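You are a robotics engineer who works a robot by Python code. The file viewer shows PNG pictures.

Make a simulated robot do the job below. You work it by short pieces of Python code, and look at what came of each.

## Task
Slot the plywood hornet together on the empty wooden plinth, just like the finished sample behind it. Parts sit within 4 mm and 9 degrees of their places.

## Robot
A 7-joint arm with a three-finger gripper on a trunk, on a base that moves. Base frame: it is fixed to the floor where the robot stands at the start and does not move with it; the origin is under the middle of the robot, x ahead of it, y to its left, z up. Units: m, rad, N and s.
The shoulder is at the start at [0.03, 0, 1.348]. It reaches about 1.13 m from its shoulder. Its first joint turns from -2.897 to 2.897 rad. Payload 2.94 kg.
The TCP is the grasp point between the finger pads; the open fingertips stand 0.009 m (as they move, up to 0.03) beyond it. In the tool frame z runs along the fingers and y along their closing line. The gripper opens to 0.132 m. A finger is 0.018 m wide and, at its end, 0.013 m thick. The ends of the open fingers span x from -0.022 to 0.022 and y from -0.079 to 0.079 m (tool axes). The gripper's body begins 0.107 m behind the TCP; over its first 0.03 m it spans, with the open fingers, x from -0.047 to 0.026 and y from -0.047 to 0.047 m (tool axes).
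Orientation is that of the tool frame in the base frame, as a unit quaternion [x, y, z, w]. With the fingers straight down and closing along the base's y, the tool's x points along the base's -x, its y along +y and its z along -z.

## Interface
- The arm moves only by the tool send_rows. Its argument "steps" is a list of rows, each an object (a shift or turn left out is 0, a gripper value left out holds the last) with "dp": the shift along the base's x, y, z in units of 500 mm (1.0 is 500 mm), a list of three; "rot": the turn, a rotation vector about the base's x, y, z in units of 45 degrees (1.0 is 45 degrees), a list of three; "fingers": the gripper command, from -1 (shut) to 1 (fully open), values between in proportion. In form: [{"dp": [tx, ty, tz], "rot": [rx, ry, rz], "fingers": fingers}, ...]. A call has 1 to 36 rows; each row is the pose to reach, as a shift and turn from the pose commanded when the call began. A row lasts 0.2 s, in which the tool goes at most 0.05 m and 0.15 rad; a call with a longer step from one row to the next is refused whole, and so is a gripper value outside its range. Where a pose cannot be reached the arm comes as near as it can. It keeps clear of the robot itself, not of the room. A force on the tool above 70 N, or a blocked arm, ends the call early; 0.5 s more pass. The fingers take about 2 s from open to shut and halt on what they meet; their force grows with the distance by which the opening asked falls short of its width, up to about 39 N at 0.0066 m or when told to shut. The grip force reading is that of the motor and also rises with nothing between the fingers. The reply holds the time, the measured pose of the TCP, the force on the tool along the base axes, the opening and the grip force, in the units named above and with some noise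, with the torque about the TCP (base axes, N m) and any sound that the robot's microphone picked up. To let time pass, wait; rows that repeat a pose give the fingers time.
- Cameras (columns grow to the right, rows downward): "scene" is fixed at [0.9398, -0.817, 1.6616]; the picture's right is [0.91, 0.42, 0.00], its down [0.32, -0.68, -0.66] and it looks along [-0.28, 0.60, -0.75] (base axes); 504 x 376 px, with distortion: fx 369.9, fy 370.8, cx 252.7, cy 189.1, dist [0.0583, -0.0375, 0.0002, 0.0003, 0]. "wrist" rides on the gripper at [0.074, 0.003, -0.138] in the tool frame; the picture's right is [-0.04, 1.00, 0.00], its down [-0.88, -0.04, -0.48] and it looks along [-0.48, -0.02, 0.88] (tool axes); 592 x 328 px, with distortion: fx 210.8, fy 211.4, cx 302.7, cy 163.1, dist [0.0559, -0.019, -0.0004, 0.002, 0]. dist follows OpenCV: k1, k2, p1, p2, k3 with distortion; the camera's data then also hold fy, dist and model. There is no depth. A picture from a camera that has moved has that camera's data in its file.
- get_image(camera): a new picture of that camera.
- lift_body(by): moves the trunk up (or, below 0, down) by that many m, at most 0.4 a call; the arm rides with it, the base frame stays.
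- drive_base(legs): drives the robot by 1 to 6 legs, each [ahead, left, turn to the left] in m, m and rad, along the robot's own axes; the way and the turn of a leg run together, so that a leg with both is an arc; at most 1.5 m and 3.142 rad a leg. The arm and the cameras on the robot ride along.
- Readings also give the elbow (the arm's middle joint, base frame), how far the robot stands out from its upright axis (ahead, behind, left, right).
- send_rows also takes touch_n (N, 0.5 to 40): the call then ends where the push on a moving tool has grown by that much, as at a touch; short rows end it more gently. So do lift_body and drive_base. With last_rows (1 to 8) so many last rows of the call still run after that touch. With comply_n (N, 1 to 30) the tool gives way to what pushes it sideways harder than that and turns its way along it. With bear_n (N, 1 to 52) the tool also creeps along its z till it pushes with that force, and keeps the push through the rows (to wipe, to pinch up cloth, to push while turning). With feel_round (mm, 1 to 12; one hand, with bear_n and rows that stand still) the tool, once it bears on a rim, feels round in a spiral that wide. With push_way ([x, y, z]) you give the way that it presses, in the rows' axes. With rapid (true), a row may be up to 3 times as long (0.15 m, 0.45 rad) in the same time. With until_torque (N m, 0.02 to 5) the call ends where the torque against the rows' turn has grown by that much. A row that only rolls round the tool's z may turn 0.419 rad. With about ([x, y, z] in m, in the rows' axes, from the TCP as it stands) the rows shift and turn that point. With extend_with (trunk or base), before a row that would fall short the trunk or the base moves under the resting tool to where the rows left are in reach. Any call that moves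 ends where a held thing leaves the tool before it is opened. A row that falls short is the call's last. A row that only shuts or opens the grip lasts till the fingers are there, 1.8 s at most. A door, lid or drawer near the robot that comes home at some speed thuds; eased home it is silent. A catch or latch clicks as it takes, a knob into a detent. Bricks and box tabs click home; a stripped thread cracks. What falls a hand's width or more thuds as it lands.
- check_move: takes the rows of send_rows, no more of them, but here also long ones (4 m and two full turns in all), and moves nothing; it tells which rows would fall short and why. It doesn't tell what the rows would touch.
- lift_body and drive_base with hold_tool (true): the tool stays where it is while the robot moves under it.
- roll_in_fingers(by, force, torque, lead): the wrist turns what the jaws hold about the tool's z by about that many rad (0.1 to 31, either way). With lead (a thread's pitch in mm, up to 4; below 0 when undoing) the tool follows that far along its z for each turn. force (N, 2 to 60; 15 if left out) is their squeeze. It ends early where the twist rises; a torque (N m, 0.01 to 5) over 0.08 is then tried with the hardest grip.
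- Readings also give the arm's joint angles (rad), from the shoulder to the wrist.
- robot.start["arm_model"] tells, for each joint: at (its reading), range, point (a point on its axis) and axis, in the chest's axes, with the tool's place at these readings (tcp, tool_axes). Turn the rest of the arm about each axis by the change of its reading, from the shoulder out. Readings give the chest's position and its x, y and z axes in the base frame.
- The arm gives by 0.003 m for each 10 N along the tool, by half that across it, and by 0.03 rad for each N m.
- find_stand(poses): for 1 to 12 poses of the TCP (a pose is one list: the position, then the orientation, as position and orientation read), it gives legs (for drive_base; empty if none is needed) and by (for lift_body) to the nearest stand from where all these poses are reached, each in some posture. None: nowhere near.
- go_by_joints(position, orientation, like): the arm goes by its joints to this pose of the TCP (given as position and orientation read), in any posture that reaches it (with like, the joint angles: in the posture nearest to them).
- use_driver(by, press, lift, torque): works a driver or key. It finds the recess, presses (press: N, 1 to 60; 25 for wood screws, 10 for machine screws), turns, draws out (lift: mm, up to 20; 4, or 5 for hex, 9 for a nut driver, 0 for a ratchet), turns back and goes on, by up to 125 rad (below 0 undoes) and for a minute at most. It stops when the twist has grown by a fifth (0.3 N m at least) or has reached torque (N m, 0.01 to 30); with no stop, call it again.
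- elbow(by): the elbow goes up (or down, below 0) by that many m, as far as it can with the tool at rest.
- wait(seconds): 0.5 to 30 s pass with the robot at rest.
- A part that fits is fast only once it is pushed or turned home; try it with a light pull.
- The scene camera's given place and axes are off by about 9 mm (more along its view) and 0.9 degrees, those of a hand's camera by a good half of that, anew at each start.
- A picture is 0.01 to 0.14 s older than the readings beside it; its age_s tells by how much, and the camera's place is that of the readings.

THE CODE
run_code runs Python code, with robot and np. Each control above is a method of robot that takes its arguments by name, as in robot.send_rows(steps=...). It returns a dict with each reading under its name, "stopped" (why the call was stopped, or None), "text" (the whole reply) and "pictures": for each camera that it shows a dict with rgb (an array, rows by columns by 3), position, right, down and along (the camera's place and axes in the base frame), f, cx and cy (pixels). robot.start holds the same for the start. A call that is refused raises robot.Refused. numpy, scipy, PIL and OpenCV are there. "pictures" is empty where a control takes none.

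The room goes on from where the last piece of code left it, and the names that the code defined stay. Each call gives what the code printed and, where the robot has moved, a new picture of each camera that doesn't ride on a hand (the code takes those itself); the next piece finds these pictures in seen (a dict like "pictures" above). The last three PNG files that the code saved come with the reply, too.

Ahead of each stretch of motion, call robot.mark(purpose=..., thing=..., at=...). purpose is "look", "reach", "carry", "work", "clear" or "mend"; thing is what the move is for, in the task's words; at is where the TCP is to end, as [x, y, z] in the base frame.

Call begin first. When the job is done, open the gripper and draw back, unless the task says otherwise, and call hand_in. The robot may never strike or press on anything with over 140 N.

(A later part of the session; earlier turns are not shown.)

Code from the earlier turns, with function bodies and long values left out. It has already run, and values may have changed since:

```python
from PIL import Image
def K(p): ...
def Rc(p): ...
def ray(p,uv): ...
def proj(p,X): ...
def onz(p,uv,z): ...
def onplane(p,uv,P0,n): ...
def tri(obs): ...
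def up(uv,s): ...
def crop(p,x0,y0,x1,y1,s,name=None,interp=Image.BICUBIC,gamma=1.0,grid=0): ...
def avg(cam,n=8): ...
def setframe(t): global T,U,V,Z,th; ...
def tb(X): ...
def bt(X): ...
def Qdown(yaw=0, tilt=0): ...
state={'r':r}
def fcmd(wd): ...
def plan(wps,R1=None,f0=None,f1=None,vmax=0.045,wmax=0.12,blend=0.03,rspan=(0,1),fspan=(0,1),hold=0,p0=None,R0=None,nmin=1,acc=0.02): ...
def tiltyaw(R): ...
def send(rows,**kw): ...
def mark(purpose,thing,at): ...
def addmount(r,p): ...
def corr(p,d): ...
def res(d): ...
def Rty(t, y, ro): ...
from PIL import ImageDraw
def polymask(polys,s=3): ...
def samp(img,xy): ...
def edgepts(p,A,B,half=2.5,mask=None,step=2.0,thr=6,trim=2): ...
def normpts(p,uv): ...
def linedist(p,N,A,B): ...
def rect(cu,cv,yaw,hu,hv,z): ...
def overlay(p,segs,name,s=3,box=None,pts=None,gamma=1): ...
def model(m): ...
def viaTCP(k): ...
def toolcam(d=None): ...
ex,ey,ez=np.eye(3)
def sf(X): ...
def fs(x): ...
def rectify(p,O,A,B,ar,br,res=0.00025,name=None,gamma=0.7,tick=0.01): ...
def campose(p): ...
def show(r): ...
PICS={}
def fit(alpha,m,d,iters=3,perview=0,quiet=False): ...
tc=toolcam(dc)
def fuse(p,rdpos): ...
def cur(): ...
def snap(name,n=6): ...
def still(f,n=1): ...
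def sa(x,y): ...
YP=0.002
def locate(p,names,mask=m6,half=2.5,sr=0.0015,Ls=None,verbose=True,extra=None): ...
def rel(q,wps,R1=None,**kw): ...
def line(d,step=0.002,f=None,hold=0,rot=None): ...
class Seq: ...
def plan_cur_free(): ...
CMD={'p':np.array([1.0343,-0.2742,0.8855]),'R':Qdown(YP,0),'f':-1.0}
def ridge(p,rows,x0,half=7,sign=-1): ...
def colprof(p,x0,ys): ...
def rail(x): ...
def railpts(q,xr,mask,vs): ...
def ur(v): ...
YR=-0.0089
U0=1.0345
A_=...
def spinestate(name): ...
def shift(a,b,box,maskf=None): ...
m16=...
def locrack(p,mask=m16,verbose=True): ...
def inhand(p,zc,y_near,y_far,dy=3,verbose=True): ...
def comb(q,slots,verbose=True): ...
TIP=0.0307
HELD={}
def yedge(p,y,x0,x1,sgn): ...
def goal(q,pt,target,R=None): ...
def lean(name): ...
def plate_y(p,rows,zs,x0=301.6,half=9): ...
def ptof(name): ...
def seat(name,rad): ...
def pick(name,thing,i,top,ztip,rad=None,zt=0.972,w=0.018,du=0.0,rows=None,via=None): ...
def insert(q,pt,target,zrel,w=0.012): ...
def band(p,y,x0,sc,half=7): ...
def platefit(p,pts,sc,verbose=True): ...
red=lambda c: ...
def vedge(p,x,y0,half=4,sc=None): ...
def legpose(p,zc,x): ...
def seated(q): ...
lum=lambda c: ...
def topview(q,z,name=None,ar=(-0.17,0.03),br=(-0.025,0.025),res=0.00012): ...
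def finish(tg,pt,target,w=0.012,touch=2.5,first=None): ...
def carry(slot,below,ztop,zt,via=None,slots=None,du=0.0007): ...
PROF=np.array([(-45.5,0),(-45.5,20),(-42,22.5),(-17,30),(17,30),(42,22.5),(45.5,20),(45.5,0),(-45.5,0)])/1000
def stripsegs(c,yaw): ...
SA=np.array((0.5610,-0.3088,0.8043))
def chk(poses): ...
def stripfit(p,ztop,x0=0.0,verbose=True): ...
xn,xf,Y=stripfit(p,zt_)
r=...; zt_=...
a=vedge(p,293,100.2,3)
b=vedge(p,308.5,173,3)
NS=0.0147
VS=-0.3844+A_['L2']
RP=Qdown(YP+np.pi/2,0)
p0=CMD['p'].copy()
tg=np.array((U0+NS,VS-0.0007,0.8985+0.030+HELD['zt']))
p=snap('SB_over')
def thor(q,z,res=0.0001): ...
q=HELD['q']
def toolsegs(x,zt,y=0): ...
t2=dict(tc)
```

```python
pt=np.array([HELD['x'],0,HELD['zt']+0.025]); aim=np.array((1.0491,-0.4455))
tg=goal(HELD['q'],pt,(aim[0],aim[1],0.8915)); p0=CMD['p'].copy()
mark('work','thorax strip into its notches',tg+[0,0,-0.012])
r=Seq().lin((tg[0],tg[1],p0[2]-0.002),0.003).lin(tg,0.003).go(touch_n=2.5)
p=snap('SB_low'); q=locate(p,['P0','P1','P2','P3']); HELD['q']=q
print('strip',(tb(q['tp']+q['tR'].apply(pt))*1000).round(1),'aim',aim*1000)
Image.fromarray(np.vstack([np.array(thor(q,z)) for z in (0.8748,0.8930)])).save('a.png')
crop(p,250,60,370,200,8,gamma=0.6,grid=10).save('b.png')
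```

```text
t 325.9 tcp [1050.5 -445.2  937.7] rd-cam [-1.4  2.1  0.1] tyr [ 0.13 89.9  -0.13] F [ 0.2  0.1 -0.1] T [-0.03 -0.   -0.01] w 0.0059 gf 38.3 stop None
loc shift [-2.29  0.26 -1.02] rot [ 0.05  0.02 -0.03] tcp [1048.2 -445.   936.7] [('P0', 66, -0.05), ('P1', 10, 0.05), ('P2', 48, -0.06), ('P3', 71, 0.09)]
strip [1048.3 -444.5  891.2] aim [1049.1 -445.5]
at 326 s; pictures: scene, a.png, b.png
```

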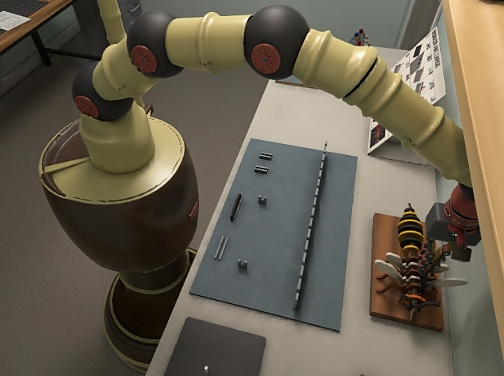

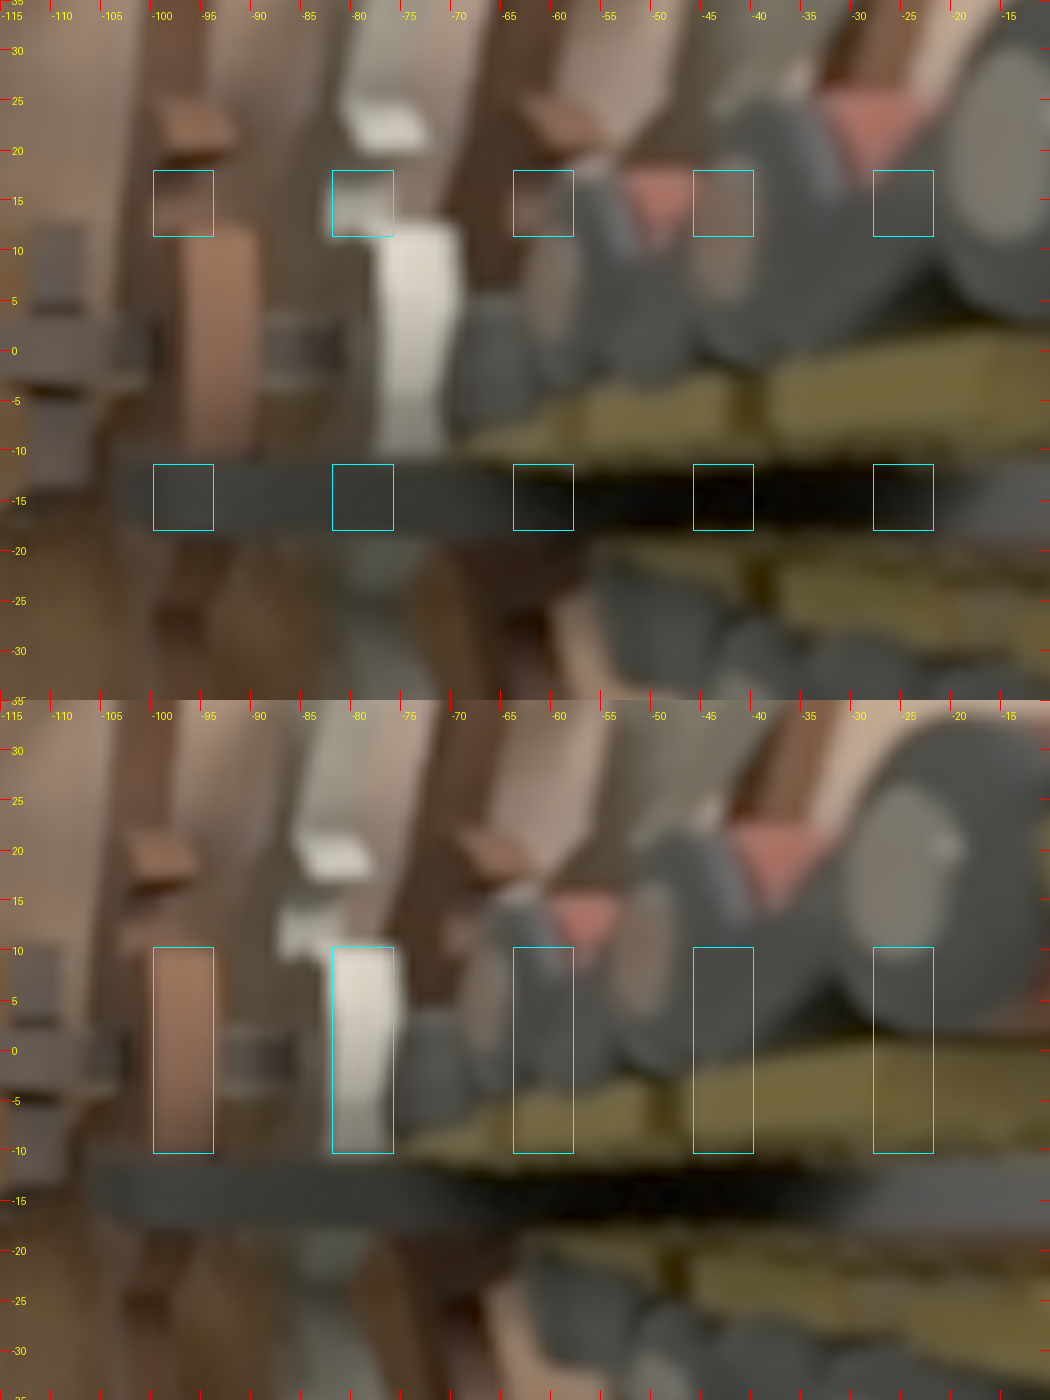

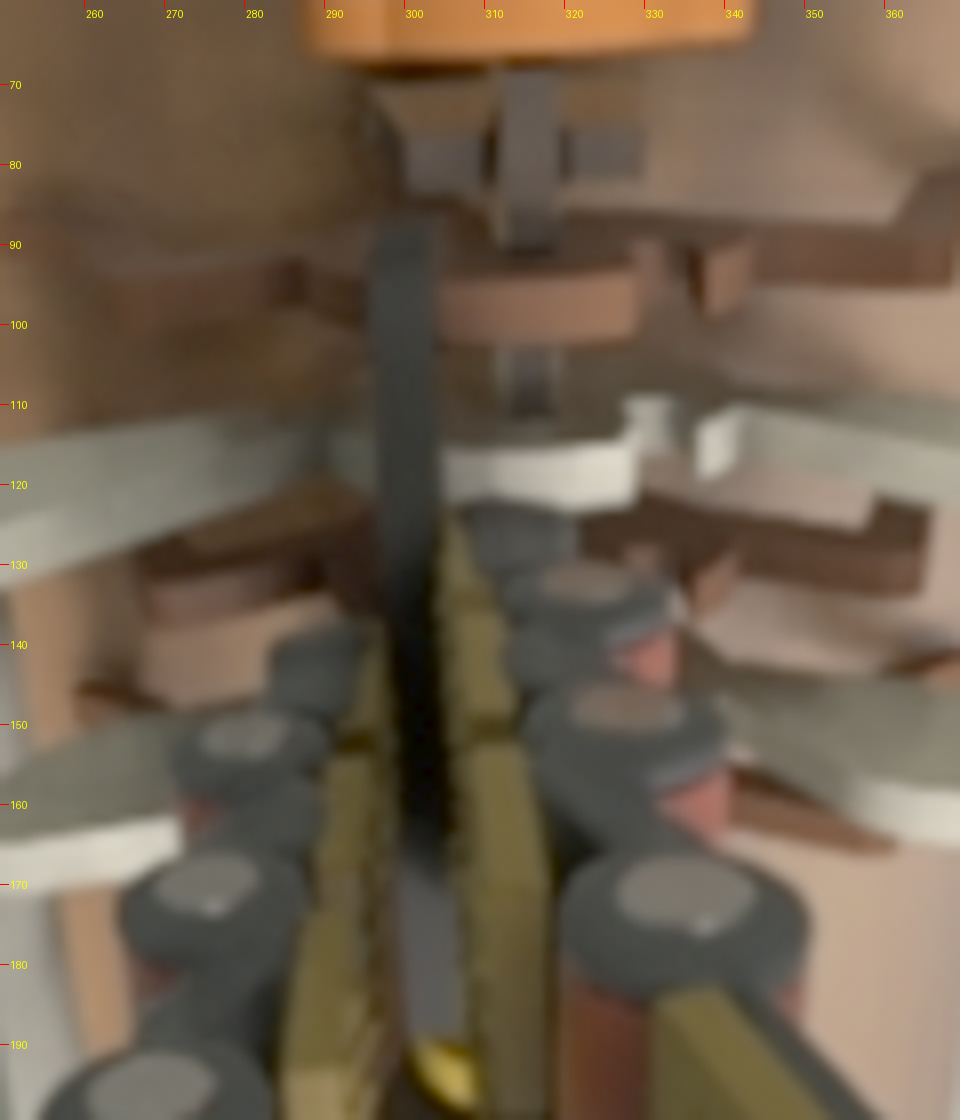

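```python
aim=np.array((1.0491,-0.4452)); p0=CMD['p'].copy()
tg=p0+[0.0007,-0.0006,0.9250-0.9367]
r=Seq().lin((tg[0],tg[1],p0[2]-0.001),0.002).lin(tg,0.0022).go(touch_n=3)
p=snap('SB_in'); q=locate(p,['P0','P1','P2','P3']); HELD['q']=q
print('strip',(tb(q['tp']+q['tR'].apply(pt))*1000).round(1),'aim',aim*1000); stripfit(p,HELD['zt'])
Image.fromarray(np.vstack([np.array(thor(q,z)) for z in (0.8748,0.8930)])).save('a.png')
crop(p,250,60,370,200,8,gamma=0.6,grid=10).save('b.png')
```

```text
t 327.5 tcp [1050.6 -445.2  927.5] rd-cam [0.  2.6 0.5] tyr [ 0.2  89.96 -0.2 ] F [-1.   0.2 -0.3] T [-0.02 -0.04  0.01] w 0.0059 gf 38.1 stop None
loc shift [-2.26  0.48 -1.1 ] rot [ 0.06  0.01 -0.04] tcp [1048.3 -444.7  926.4] [('P0', 68, -0.06), ('P1', 12, 0.05), ('P2', 52, -0.08), ('P3', 72, 0.08)]
strip [1048.5 -444.3  880.9] aim [1049.1 -445.2]
ends at rows 85.5 189.4; centre x by the near end 0.71, far end -1.41 y [(101.0, 299.8, 7.9, -0.34), (119.0, 301.6, 8.6, 0.55), (183.0, 303.9, 7.6, 0.09)]
at 328 s; pictures: scene, a.png, b.png
```

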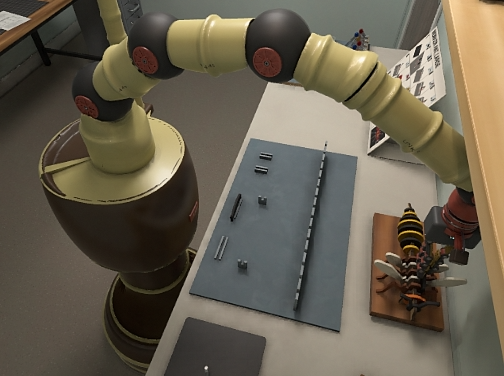

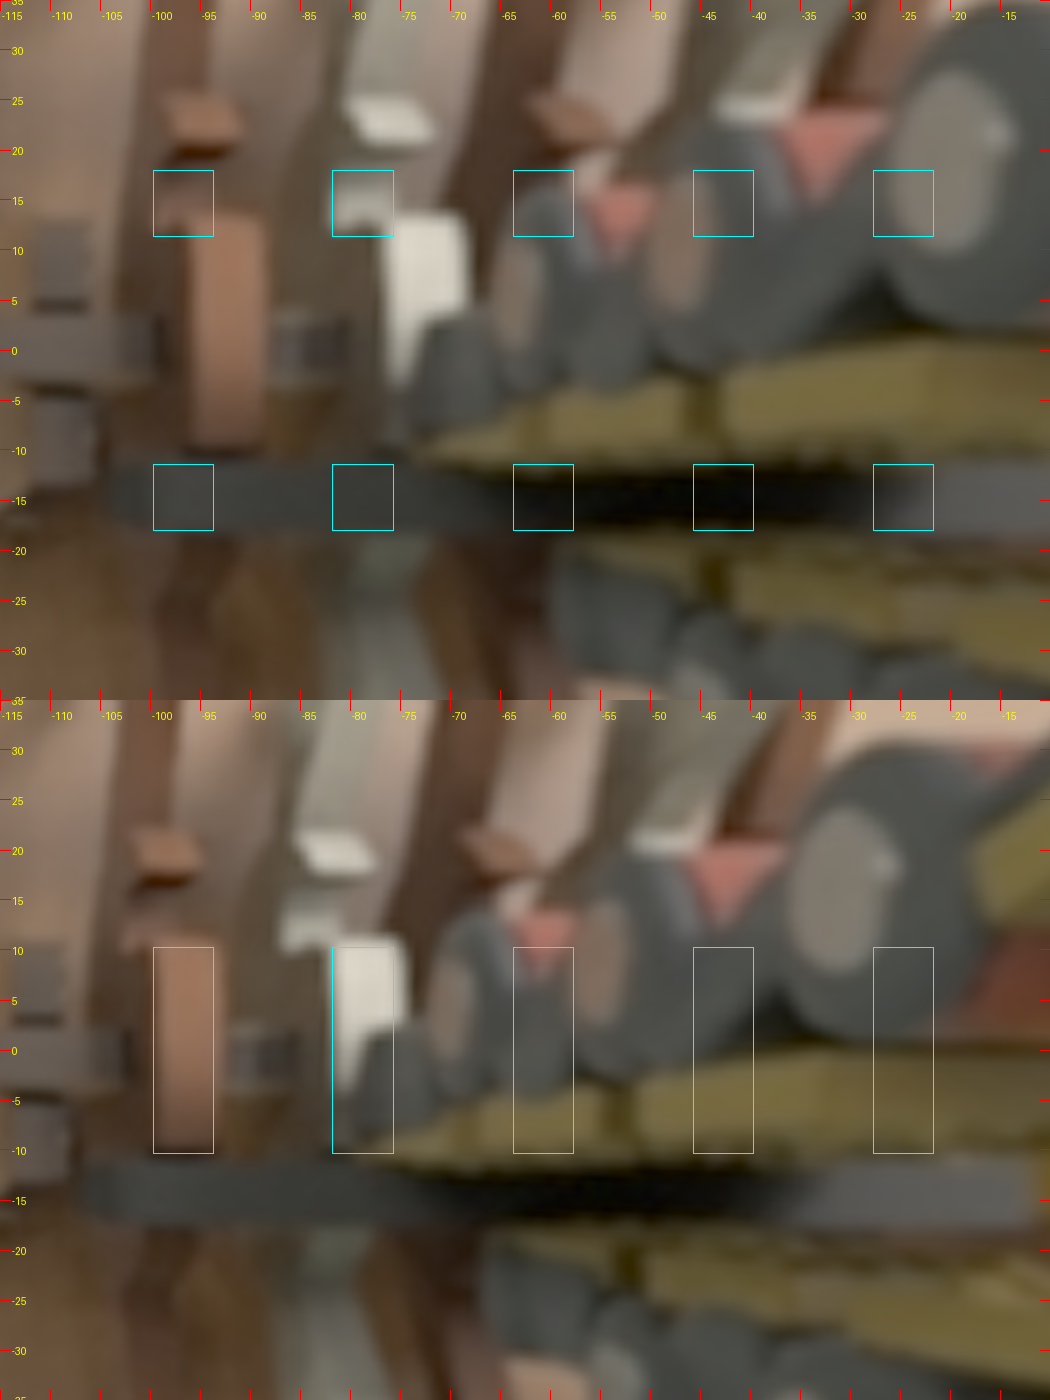

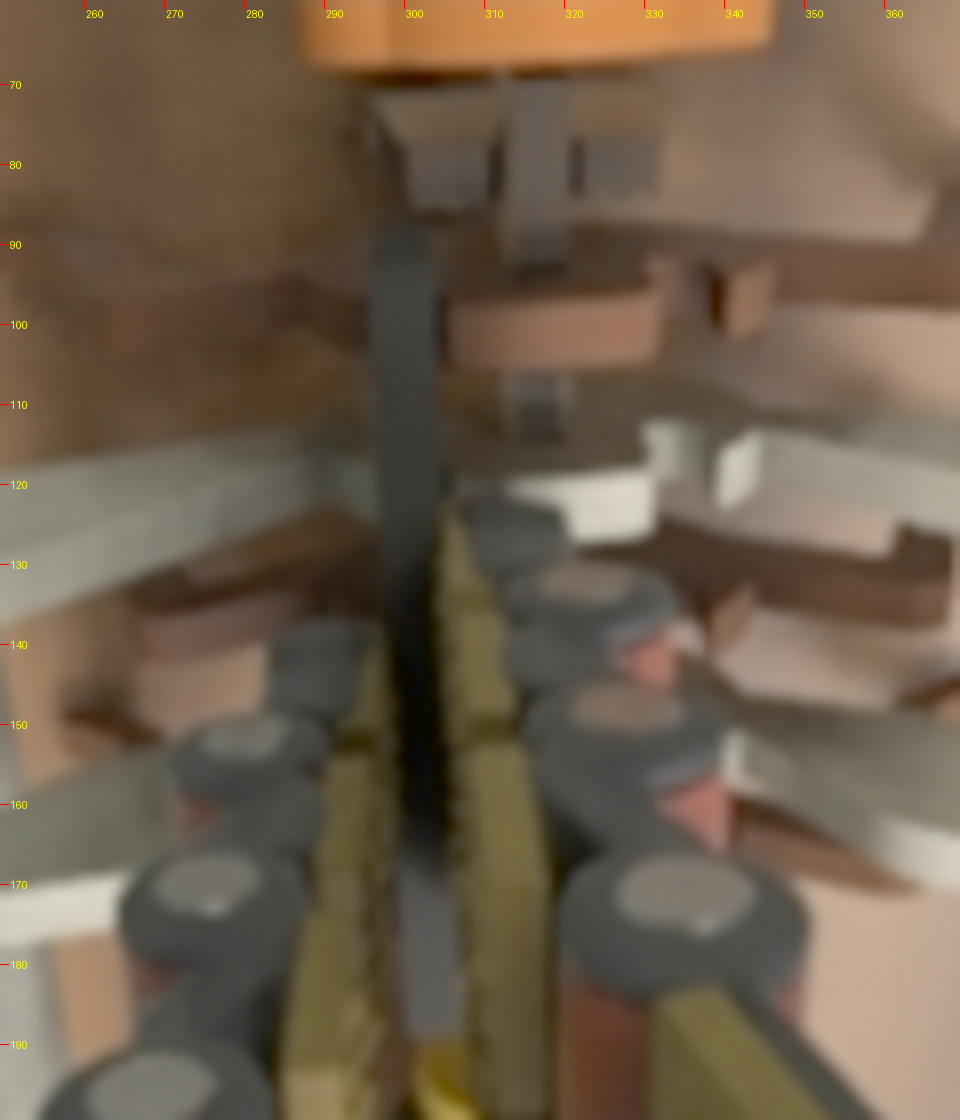

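```python
tg=CMD['p']+[0.0006,-0.0008,-0.0016]
r=Seq().lin(CMD['p']+[0.0006,-0.0008,-0.0004],0.002).lin(tg,0.0012).go(touch_n=3)
p=snap('SB_in2',3); q=locate(p,['P0','P1','P2','P3']); print('strip',(tb(q['tp']+q['tR'].apply(pt))*1000).round(1),'aim',aim*1000)
ims=[crop(p,260,60,360,200,8,gamma=0.6,grid=10)]
e=tb(q['tp']+q['tR'].apply(pt))[:2]-aim
if not r['stopped'] and np.abs(e).max()<0.001:
    mark('clear','thorax strip',CMD['p']); Seq().grip(0.0098).go()
    p=snap('SB_rel',4); q=locate(p,['P0','P1','P2','P3'],mask=m16); HELD['qrel']=q
    ims.append(overlay(q,stripsegs((1.0491,-0.4451,0.865),YP),None,8,(260,60,360,200),gamma=0.6))
Image.fromarray(np.hstack([np.array(x) for x in ims])).save('a.png')
```

```text
t 328.4 tcp [1051.2 -447.   924.9] rd-cam [-0.3  2.1  0.9] tyr [ 0.17 89.88 -0.17] F [ 0.2 -0.3  1.2] T [ 0.02 -0.04  0.02] w 0.0059 gf 38.4 stop None
loc shift [-1.99  0.51 -0.42] rot [ 0.03  0.02 -0.02] tcp [1049.2 -446.5  924.5] [('P0', 67, 0.0), ('P1', 12, 0.0), ('P2', 53, -0.04), ('P3', 75, 0.01)]
strip [1049.4 -446.1  879. ] aim [1049.1 -445.2]
t 329.0 tcp [1051.4 -445.   925.8] rd-cam [0.  1.4 0.8] tyr [ 0.09 89.84 -0.09] F [-0.3 -0.8 -0.2] T [ 0.01 -0.01  0.  ] w 0.0096 gf 0.0 stop None
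    ['mean force: [0.04, 0.33, 0.23]']
loc shift [-1.9  -0.94 -1.08] rot [ 0.03  0.   -0.02] tcp [1049.5 -445.9  924.7] [('P0', 62, -0.05), ('P1', 19, 0.04), ('P2', 50, -0.07), ('P3', 76, 0.06)]
at 329 s; pictures: scene, a.png
```

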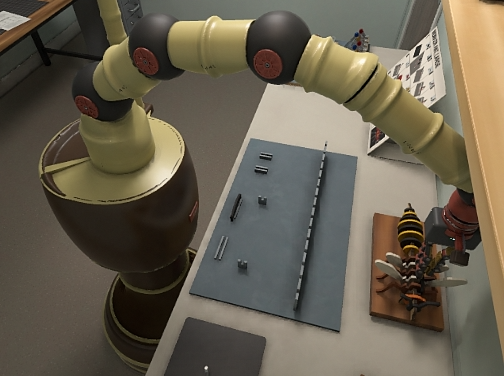

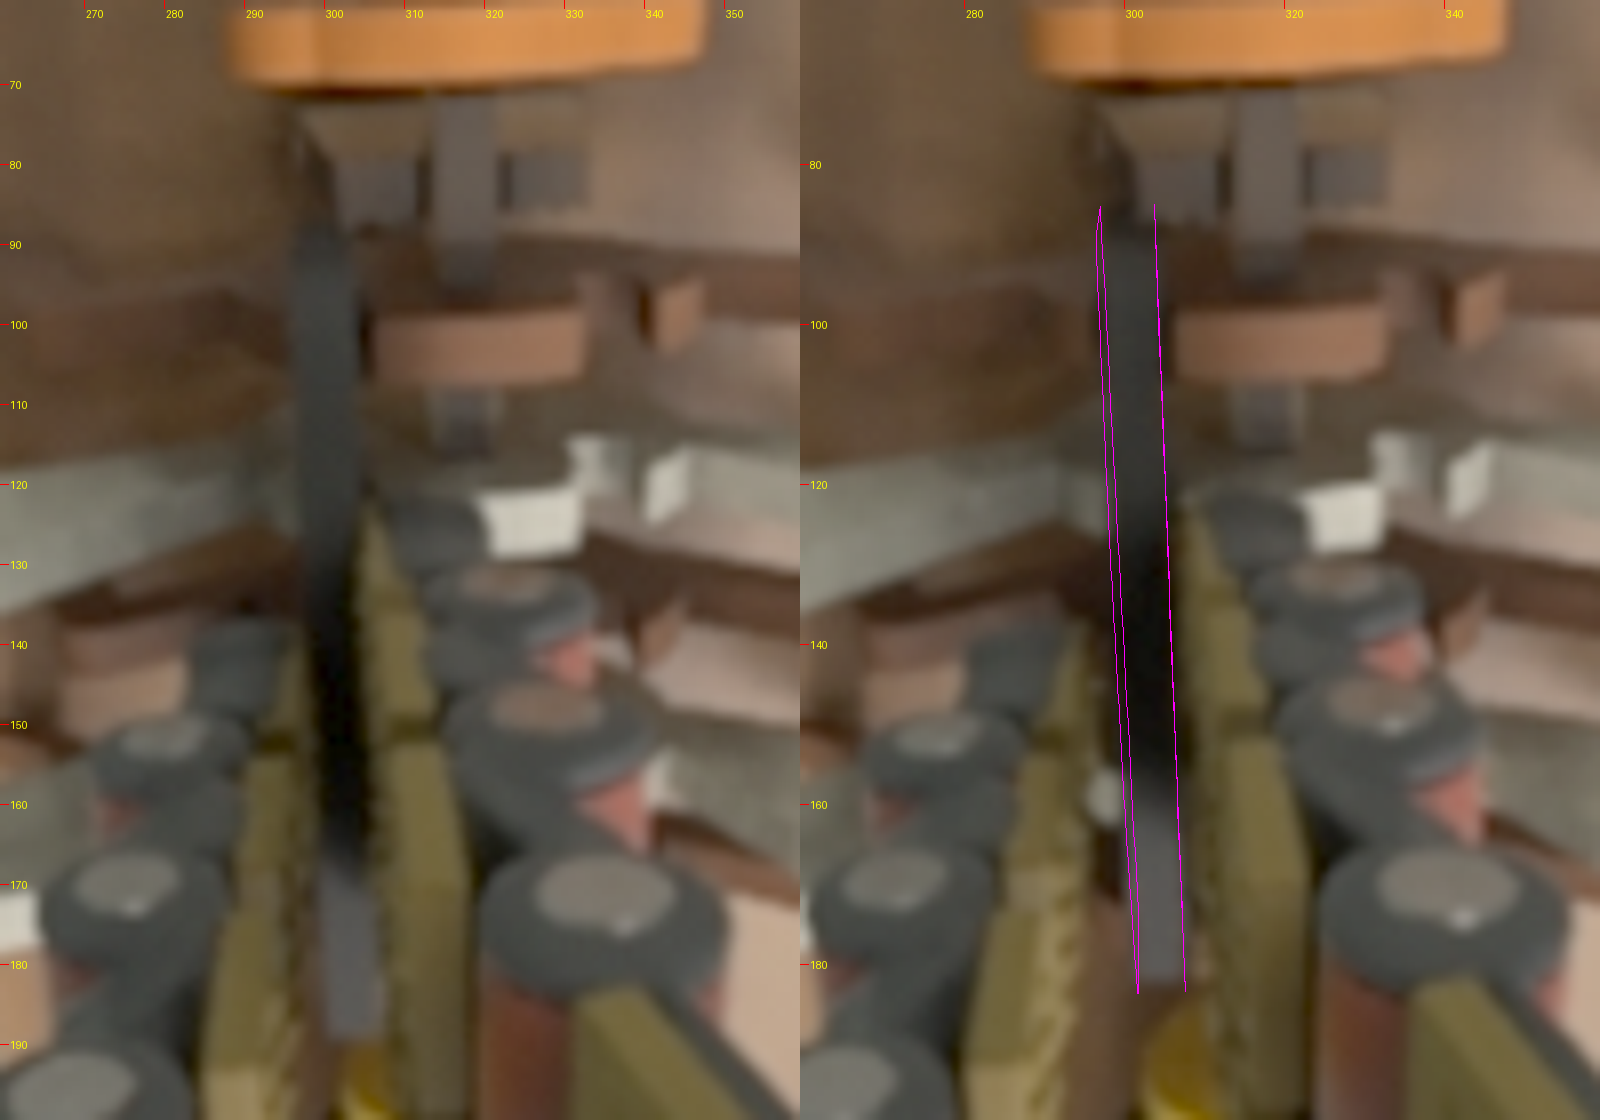

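```python
RA=Qdown(YR-np.pi/2,0); SA[0]=0.5610+0.002; near=SA+[0,0,0.030+0.005+TIP]; p0=CMD['p'].copy()
s=Seq().path([(p0[0],p0[1],0.968),(1.0,-0.44,0.987),(0.88,-0.405,0.985),(0.585,SA[1],0.935),near+[0,0,0.02]],Qdown(YR-np.pi/2+0.05,0),w=0.018,blend=[0.018,0.03,0.06,0.04],rspan=(0.11,1.0),fspan=(0.05,0.3),wmax=0.135)
rv=np.array([r_['rot'] for r_ in s.rows])*np.pi/4; print(len(s.rows),np.abs(np.diff(rv[:,2])).max(),rv[-1]); ck=robot.check_move(steps=s.rows)['text']; print(ck)
assert 'every row' in ck
mark('reach','thorax strip',SA+[0,0,0.022+TIP])
s.go()
Seq().path([near],RA,acc=0.008).go()
p=snap('SA_pre',4); q=locate(p,['T0','T1','T2','T3'],mask=m16)
zt_=tb(np.array(state['r']['position']))[2]-0.0023-0.8343
print(zt_,stripfit(p,zt_))
crop(p,250,60,355,220,6,gamma=0.6,grid=10).save('a.png')
```

```text
35 0.1321778157312845 [ 0.      0.     -3.1025]
every row is in reach
t 337.2 tcp [ 564.6 -308.   891.3] rd-cam [ 0.6 -1.   1. ] tyr [ -0.29 -87.57  -0.29] F [-0.5  0.3  0.9] T [0.04 0.01 0.02] w 0.0175 gf 0.0 stop None
t 338.2 tcp [ 564.3 -307.2  870.6] rd-cam [ 0.1 -0.7  0.7] tyr [ -0.7  -90.42  -0.7 ] F [ 0.3  0.1 -0.6] T [ 0.02 -0.    0.  ] w 0.0175 gf 0.0 stop None
loc shift [-1.86  0.02 -0.72] rot [-0.01  0.04 -0.06] tcp [ 562.4 -307.2  869.9] [('T0', 94, 0.03), ('T2', 51, -0.0)]
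ends at rows 83.8 180.5; centre x by the near end 0.08, far end -0.36 y [(97.0, 299.9, 7.9, -0.37), (114.0, 300.6, 8.0, -0.34), (175.0, 302.8, 6.1, -0.84)]
0.03469999999999995 (np.float64(8.417925686132754e-05), np.float64(-0.0003644880805507289), array([-0.0004, -0.0003, -0.0008]))
at 338 s; pictures: scene, a.png
```

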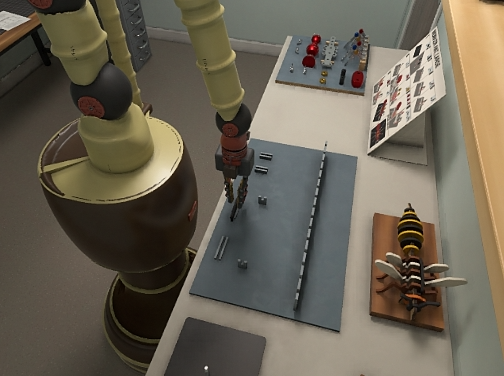

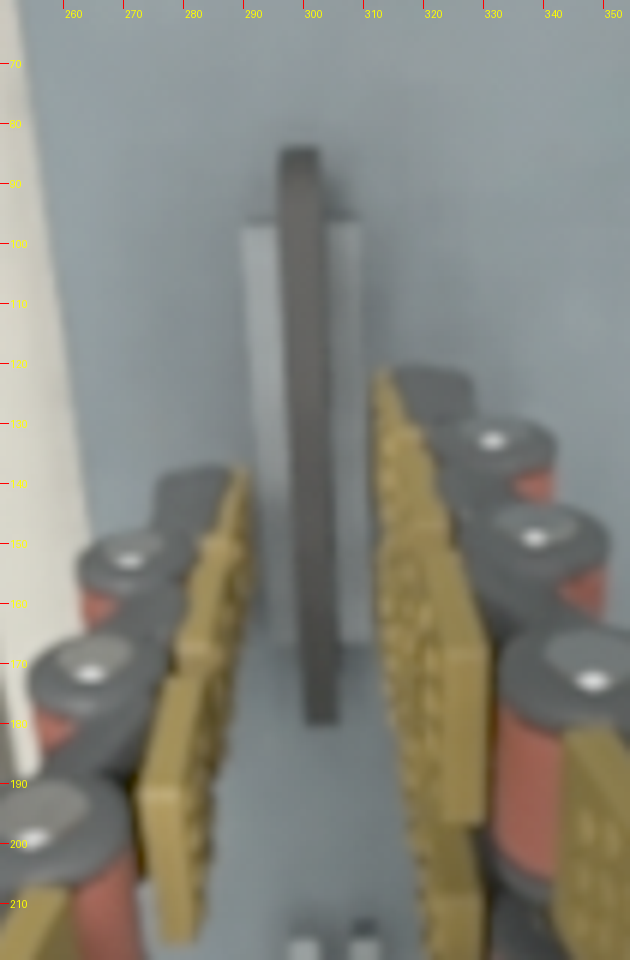

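```python
tg=CMD['p']+[-0.0007,0.0001,-0.0122]
r=Seq().path([tg],acc=0.006,w=0.013).go()
def stripz(p,lo=0.018,hi=0.026):
    zs=np.arange(lo,hi,0.0002); o=np.array([stripfit(p,z,verbose=False)[:2] for z in zs]); k=np.abs(o[:,0]-o[:,1]).argmin(); return zs[k],o[k].mean()
p=snap('SA_at',4); zt_,x_=stripz(p); print('ztop, x',zt_,x_)
xn,xf,Y=stripfit(p,zt_)
if abs(Y.mean())<0.0008:
    r=Seq().grip(0).go(); p=snap('SA_grip',4); zt_,x_=stripz(p); print('ztop, x',zt_,x_); stripfit(p,zt_)
Image.fromarray(np.hstack([np.array(crop(PICS[n],260,70,345,210,7,gamma=0.6,grid=10)) for n in ('SA_at','SA_grip') if n in PICS])).save('a.png')
```

```text
t 339.5 tcp [ 562.3 -306.2  858.4] rd-cam [ 0.5 -0.6  0.1] tyr [ -0.26 -90.45  -0.26] F [-0.9  0.8 -0.6] T [ 0.04 -0.02  0.03] w 0.0128 gf 0.0 stop None
ztop, x 0.02119999999999998 -0.0011444580697497903
ends at rows 87.7 188.8; centre x by the near end -1.12, far end -1.17 y [(101.0, 301.1, 8.4, 0.69), (119.0, 301.7, 8.3, 0.59), (182.0, 304.1, 6.5, 0.33)]
t 340.7 tcp [ 562.2 -306.   858.6] rd-cam [ 0.5 -0.6  0.1] tyr [ -0.31 -90.45  -0.32] F [0.2 0.1 0. ] T [ 0.    0.01 -0.03] w 0.006 gf 38.3 stop None
    ['mean force: [0.08, -0.14, -0.1]']
ztop, x 0.021599999999999977 -0.0015233575319189424
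ends at rows 88.1 188.9; centre x by the near end -1.52, far end -1.53 y [(101.0, 301.1, 8.4, 0.69), (119.0, 301.2, 8.6, 0.24), (182.0, 303.6, 6.3, -0.14)]
at 341 s; pictures: scene, a.png
```

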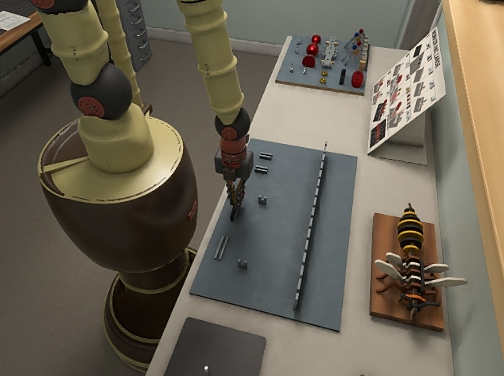

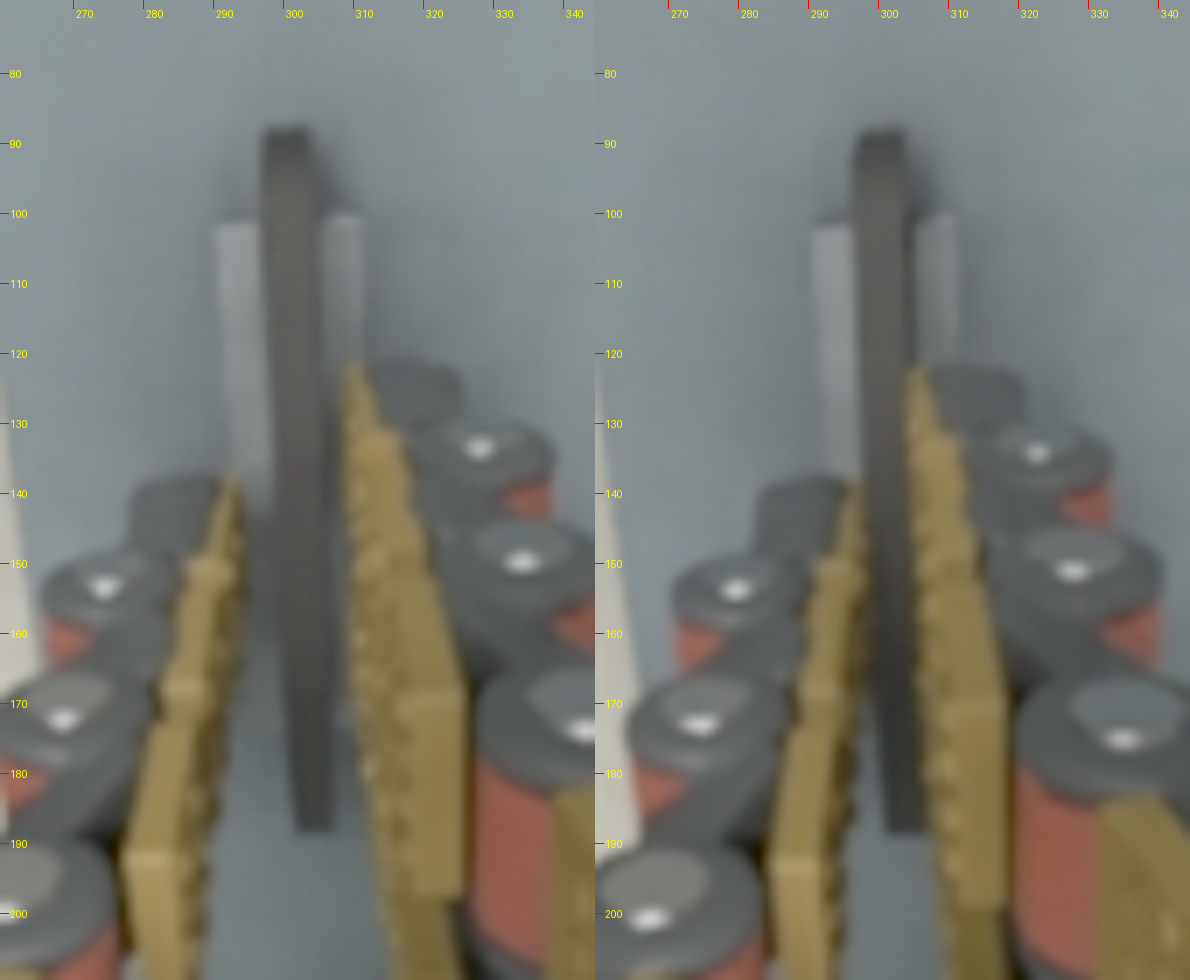

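```python
HELD.update(name='SA',thing='thorax strip',x=-0.0015,zt=0.0215)
RP=Qdown(YP-np.pi/2,0); p0=CMD['p'].copy()
tg=np.array((U0-NS+0.0005,VS+0.0015-0.0005,0.8985+0.030+HELD['zt']))
mark('carry','thorax strip to its notches',tg)
Seq().path([(p0[0],p0[1],0.94),(0.80,-0.42,1.0),(0.95,tg[1],1.003),(tg[0]-0.004,tg[1],0.982),tg+[-0.001,0,0.009]],RP,blend=[0.04,0.06,0.03,0.012],acc=0.015,rspan=(0.2,0.9)).go()
Seq().path([tg],acc=0.008,hold=1).go()
p=snap('SA_over'); q=locate(p,['P0','P1','P2','P3']); HELD['q']=q
stripfit(p,HELD['zt'],HELD['x'])
Image.fromarray(np.vstack([np.array(thor(q,z)) for z in (0.8748,0.8930)])).save('a.png')
t2=dict(tc); t2['rgb']=p['rgb']
Image.fromarray(np.hstack([np.array(overlay(t2,toolsegs(HELD['x'],HELD['zt']),None,9,(280,70,325,200),gamma=0.5)),np.array(crop(t2,250,70,370,200,9,gamma=0.5,grid=10))])).save('b.png')
print('strip bottom centre',tb(q['tp']+q['tR'].apply([HELD['x'],0,HELD['zt']+0.03]))*1000,'axis',tb(q['tR'].apply([1,0,0])),tb(q['tR'].apply([0,0,1])))
```

```text
t 345.0 tcp [1019.5 -442.   959.4] rd-cam [-0.2 -1.1  0.1] tyr [ -0.24 -89.96  -0.23] F [-0.2  0.5  0.5] T [ 0.02 -0.   -0.01] w 0.006 gf 38.3 stop None
t 346.0 tcp [1021.  -442.9  951.6] rd-cam [-0.7 -0.9  1.2] tyr [ -0.27 -90.02  -0.27] F [ 0.6 -0.3 -0.6] T [-0.   -0.02  0.02] w 0.006 gf 38.4 stop None
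loc shift [-0.82 -0.   -1.27] rot [-0.    0.01 -0.01] tcp [1020.2 -442.9  950.3] [('P0', 71, -0.02), ('P2', 68, -0.05)]
ends at rows 85.7 188.9; centre x by the near end 0.42, far end -1.50 y [(103.0, 300.1, 7.7, -0.19), (121.0, 300.5, 7.4, -0.39), (184.0, 299.2, 5.7, -4.36)]
strip bottom centre [1019.9718 -444.2634  898.8222] axis [0.0006 1.     0.003 ] [-0.005  0.003 -1.   ]
at 346 s; pictures: scene, a.png, b.png
```

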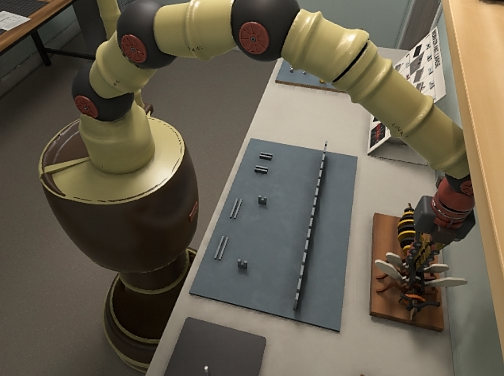

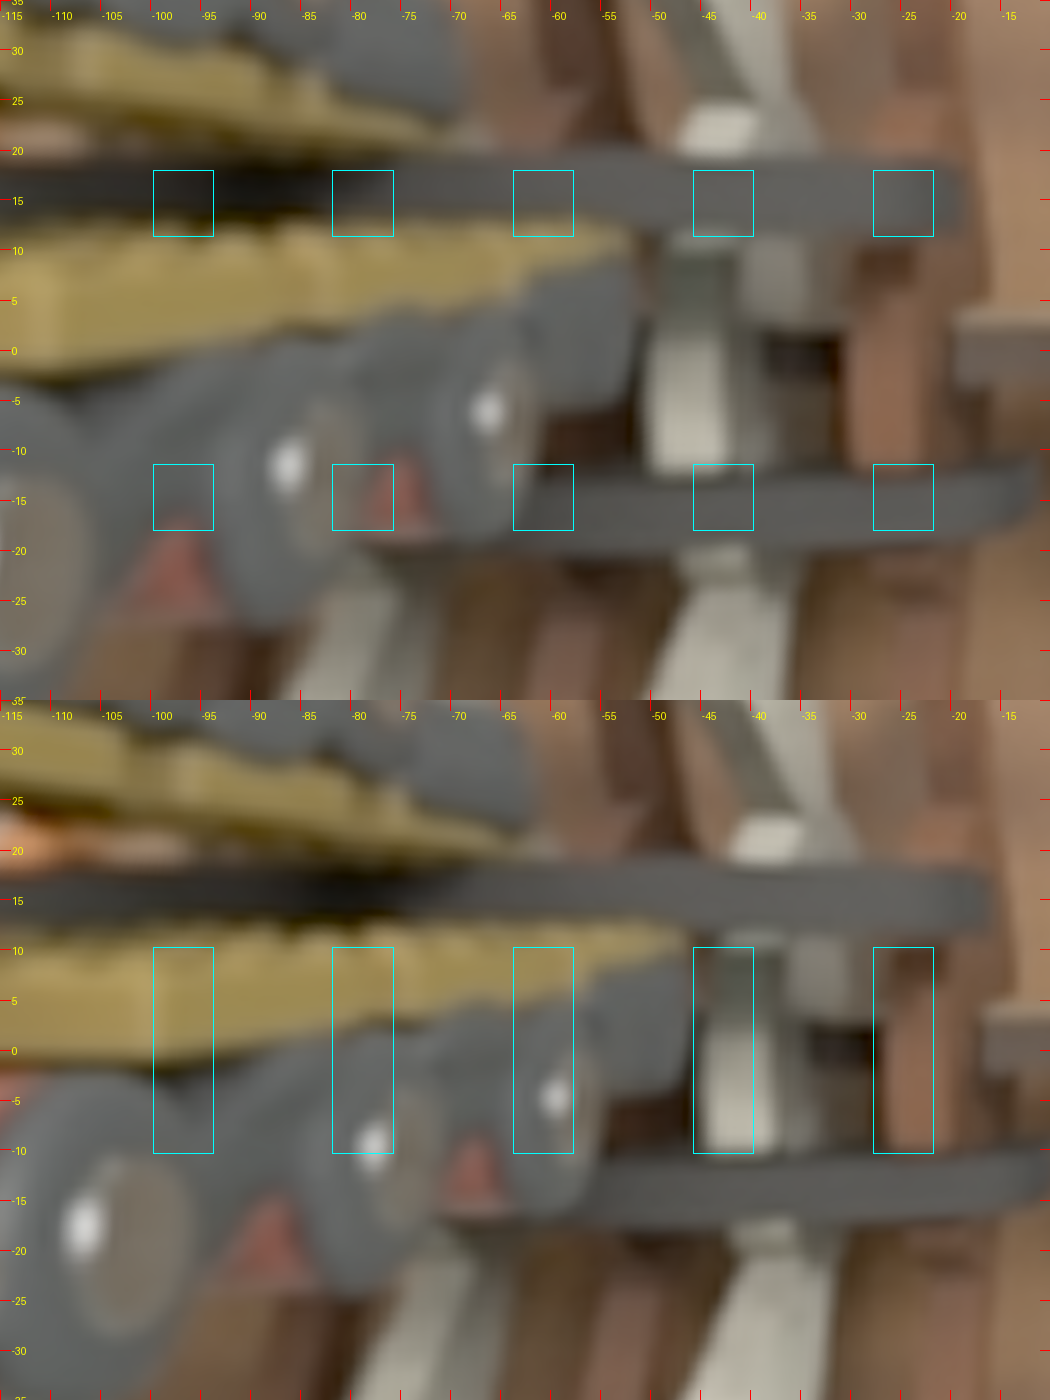

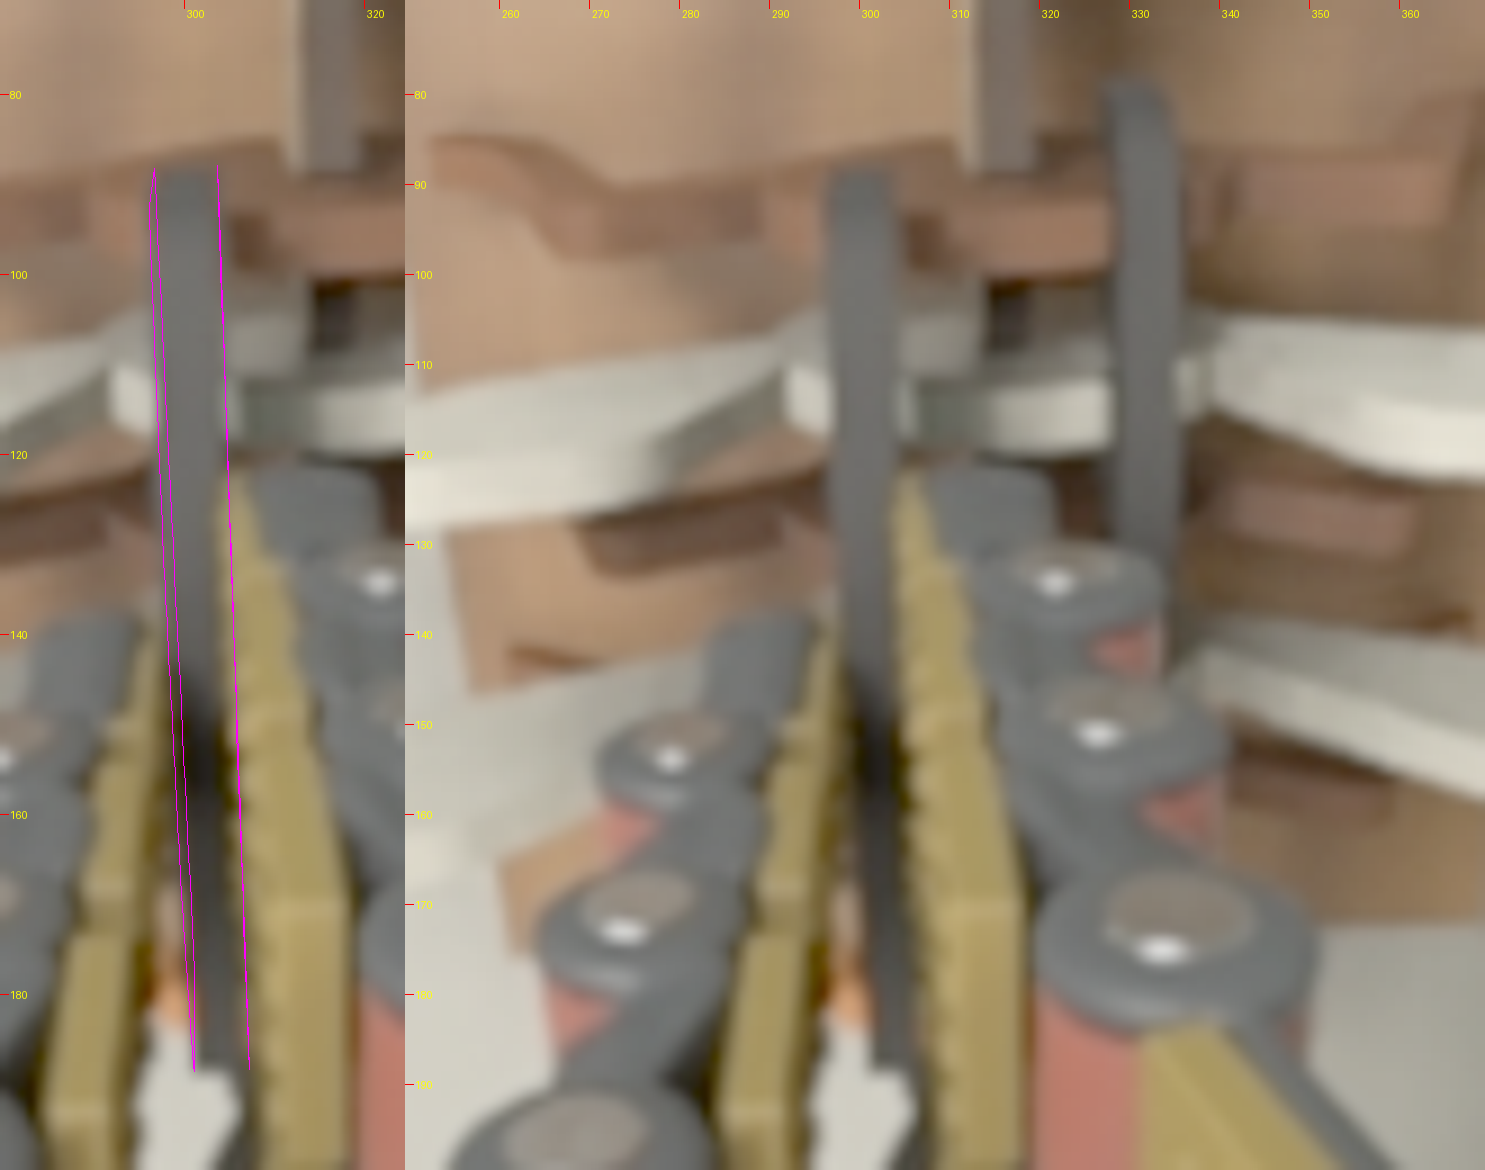

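```python
def bossoff(q,keys=('HW',),b=-0.005):
    out=[]; vv=np.arange(-0.007,0.007,0.0001)
    for k in keys:
        pr=np.mean([samp(q['rgbf'],proj(q,bt(np.c_[vv*0+U0-b+d,-0.3844+A_[k]+vv,vv*0+0.8937]))).sum(1) for d in (-0.002,0,0.002)],0); g=pr[6:]-pr[:-6]; v_=vv[3:-3]
        i,j=g.argmax(),g.argmin(); out.append((k,round(float((v_[i]+v_[j])/2*1000),2),round(float((v_[j]-v_[i])*1000),1)))
    return out
print(bossoff(HELD['q'],('HW','L3')))
pt=np.array([HELD['x'],0,HELD['zt']+0.025]); aim=np.array((1.0197,VS+0.0012))
tg=goal(HELD['q'],pt,(aim[0],aim[1],0.8915)); p0=CMD['p'].copy(); print((tg-p0)*1000)
mark('work','thorax strip into its notches',tg+[0,0,-0.012])
r=Seq().lin((tg[0],tg[1],p0[2]-0.002),0.003).lin(tg,0.003).go(touch_n=2.5)
p=snap('SA_low'); q=locate(p,['P0','P1','P2','P3']); HELD['q']=q
print('strip',(tb(q['tp']+q['tR'].apply(pt))*1000).round(1),'VS',VS*1000,bossoff(q,('HW','L3')))
Image.fromarray(np.vstack([np.array(thor(q,z)) for z in (0.8880,0.8937)])).save('a.png')
crop(p,250,60,370,200,8,gamma=0.6,grid=10).save('b.png')
```

```text
[('HW', 1.6, 6.6), ('L3', 1.6, 6.2)]
[ -0.2966   0.3786 -12.3221]
t 347.4 tcp [1021.3 -442.   938.3] rd-cam [ 0.7 -0.5  0.4] tyr [ -0.22 -89.94  -0.22] F [ 0.3 -0.6  0.2] T [ 0.04 -0.01  0.02] w 0.006 gf 38.3 stop None
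loc shift [-1.02 -0.   -0.99] rot [ 0.    0.01 -0.03] tcp [1020.3 -442.   937.3] [('P0', 73, -0.0), ('P2', 71, -0.05)]
strip [1020.1 -443.4  890.8] VS -445.1 [('HW', 2.4, 6.6), ('L3', 2.45, 6.1)]
at 347 s; pictures: scene, a.png, b.png
```

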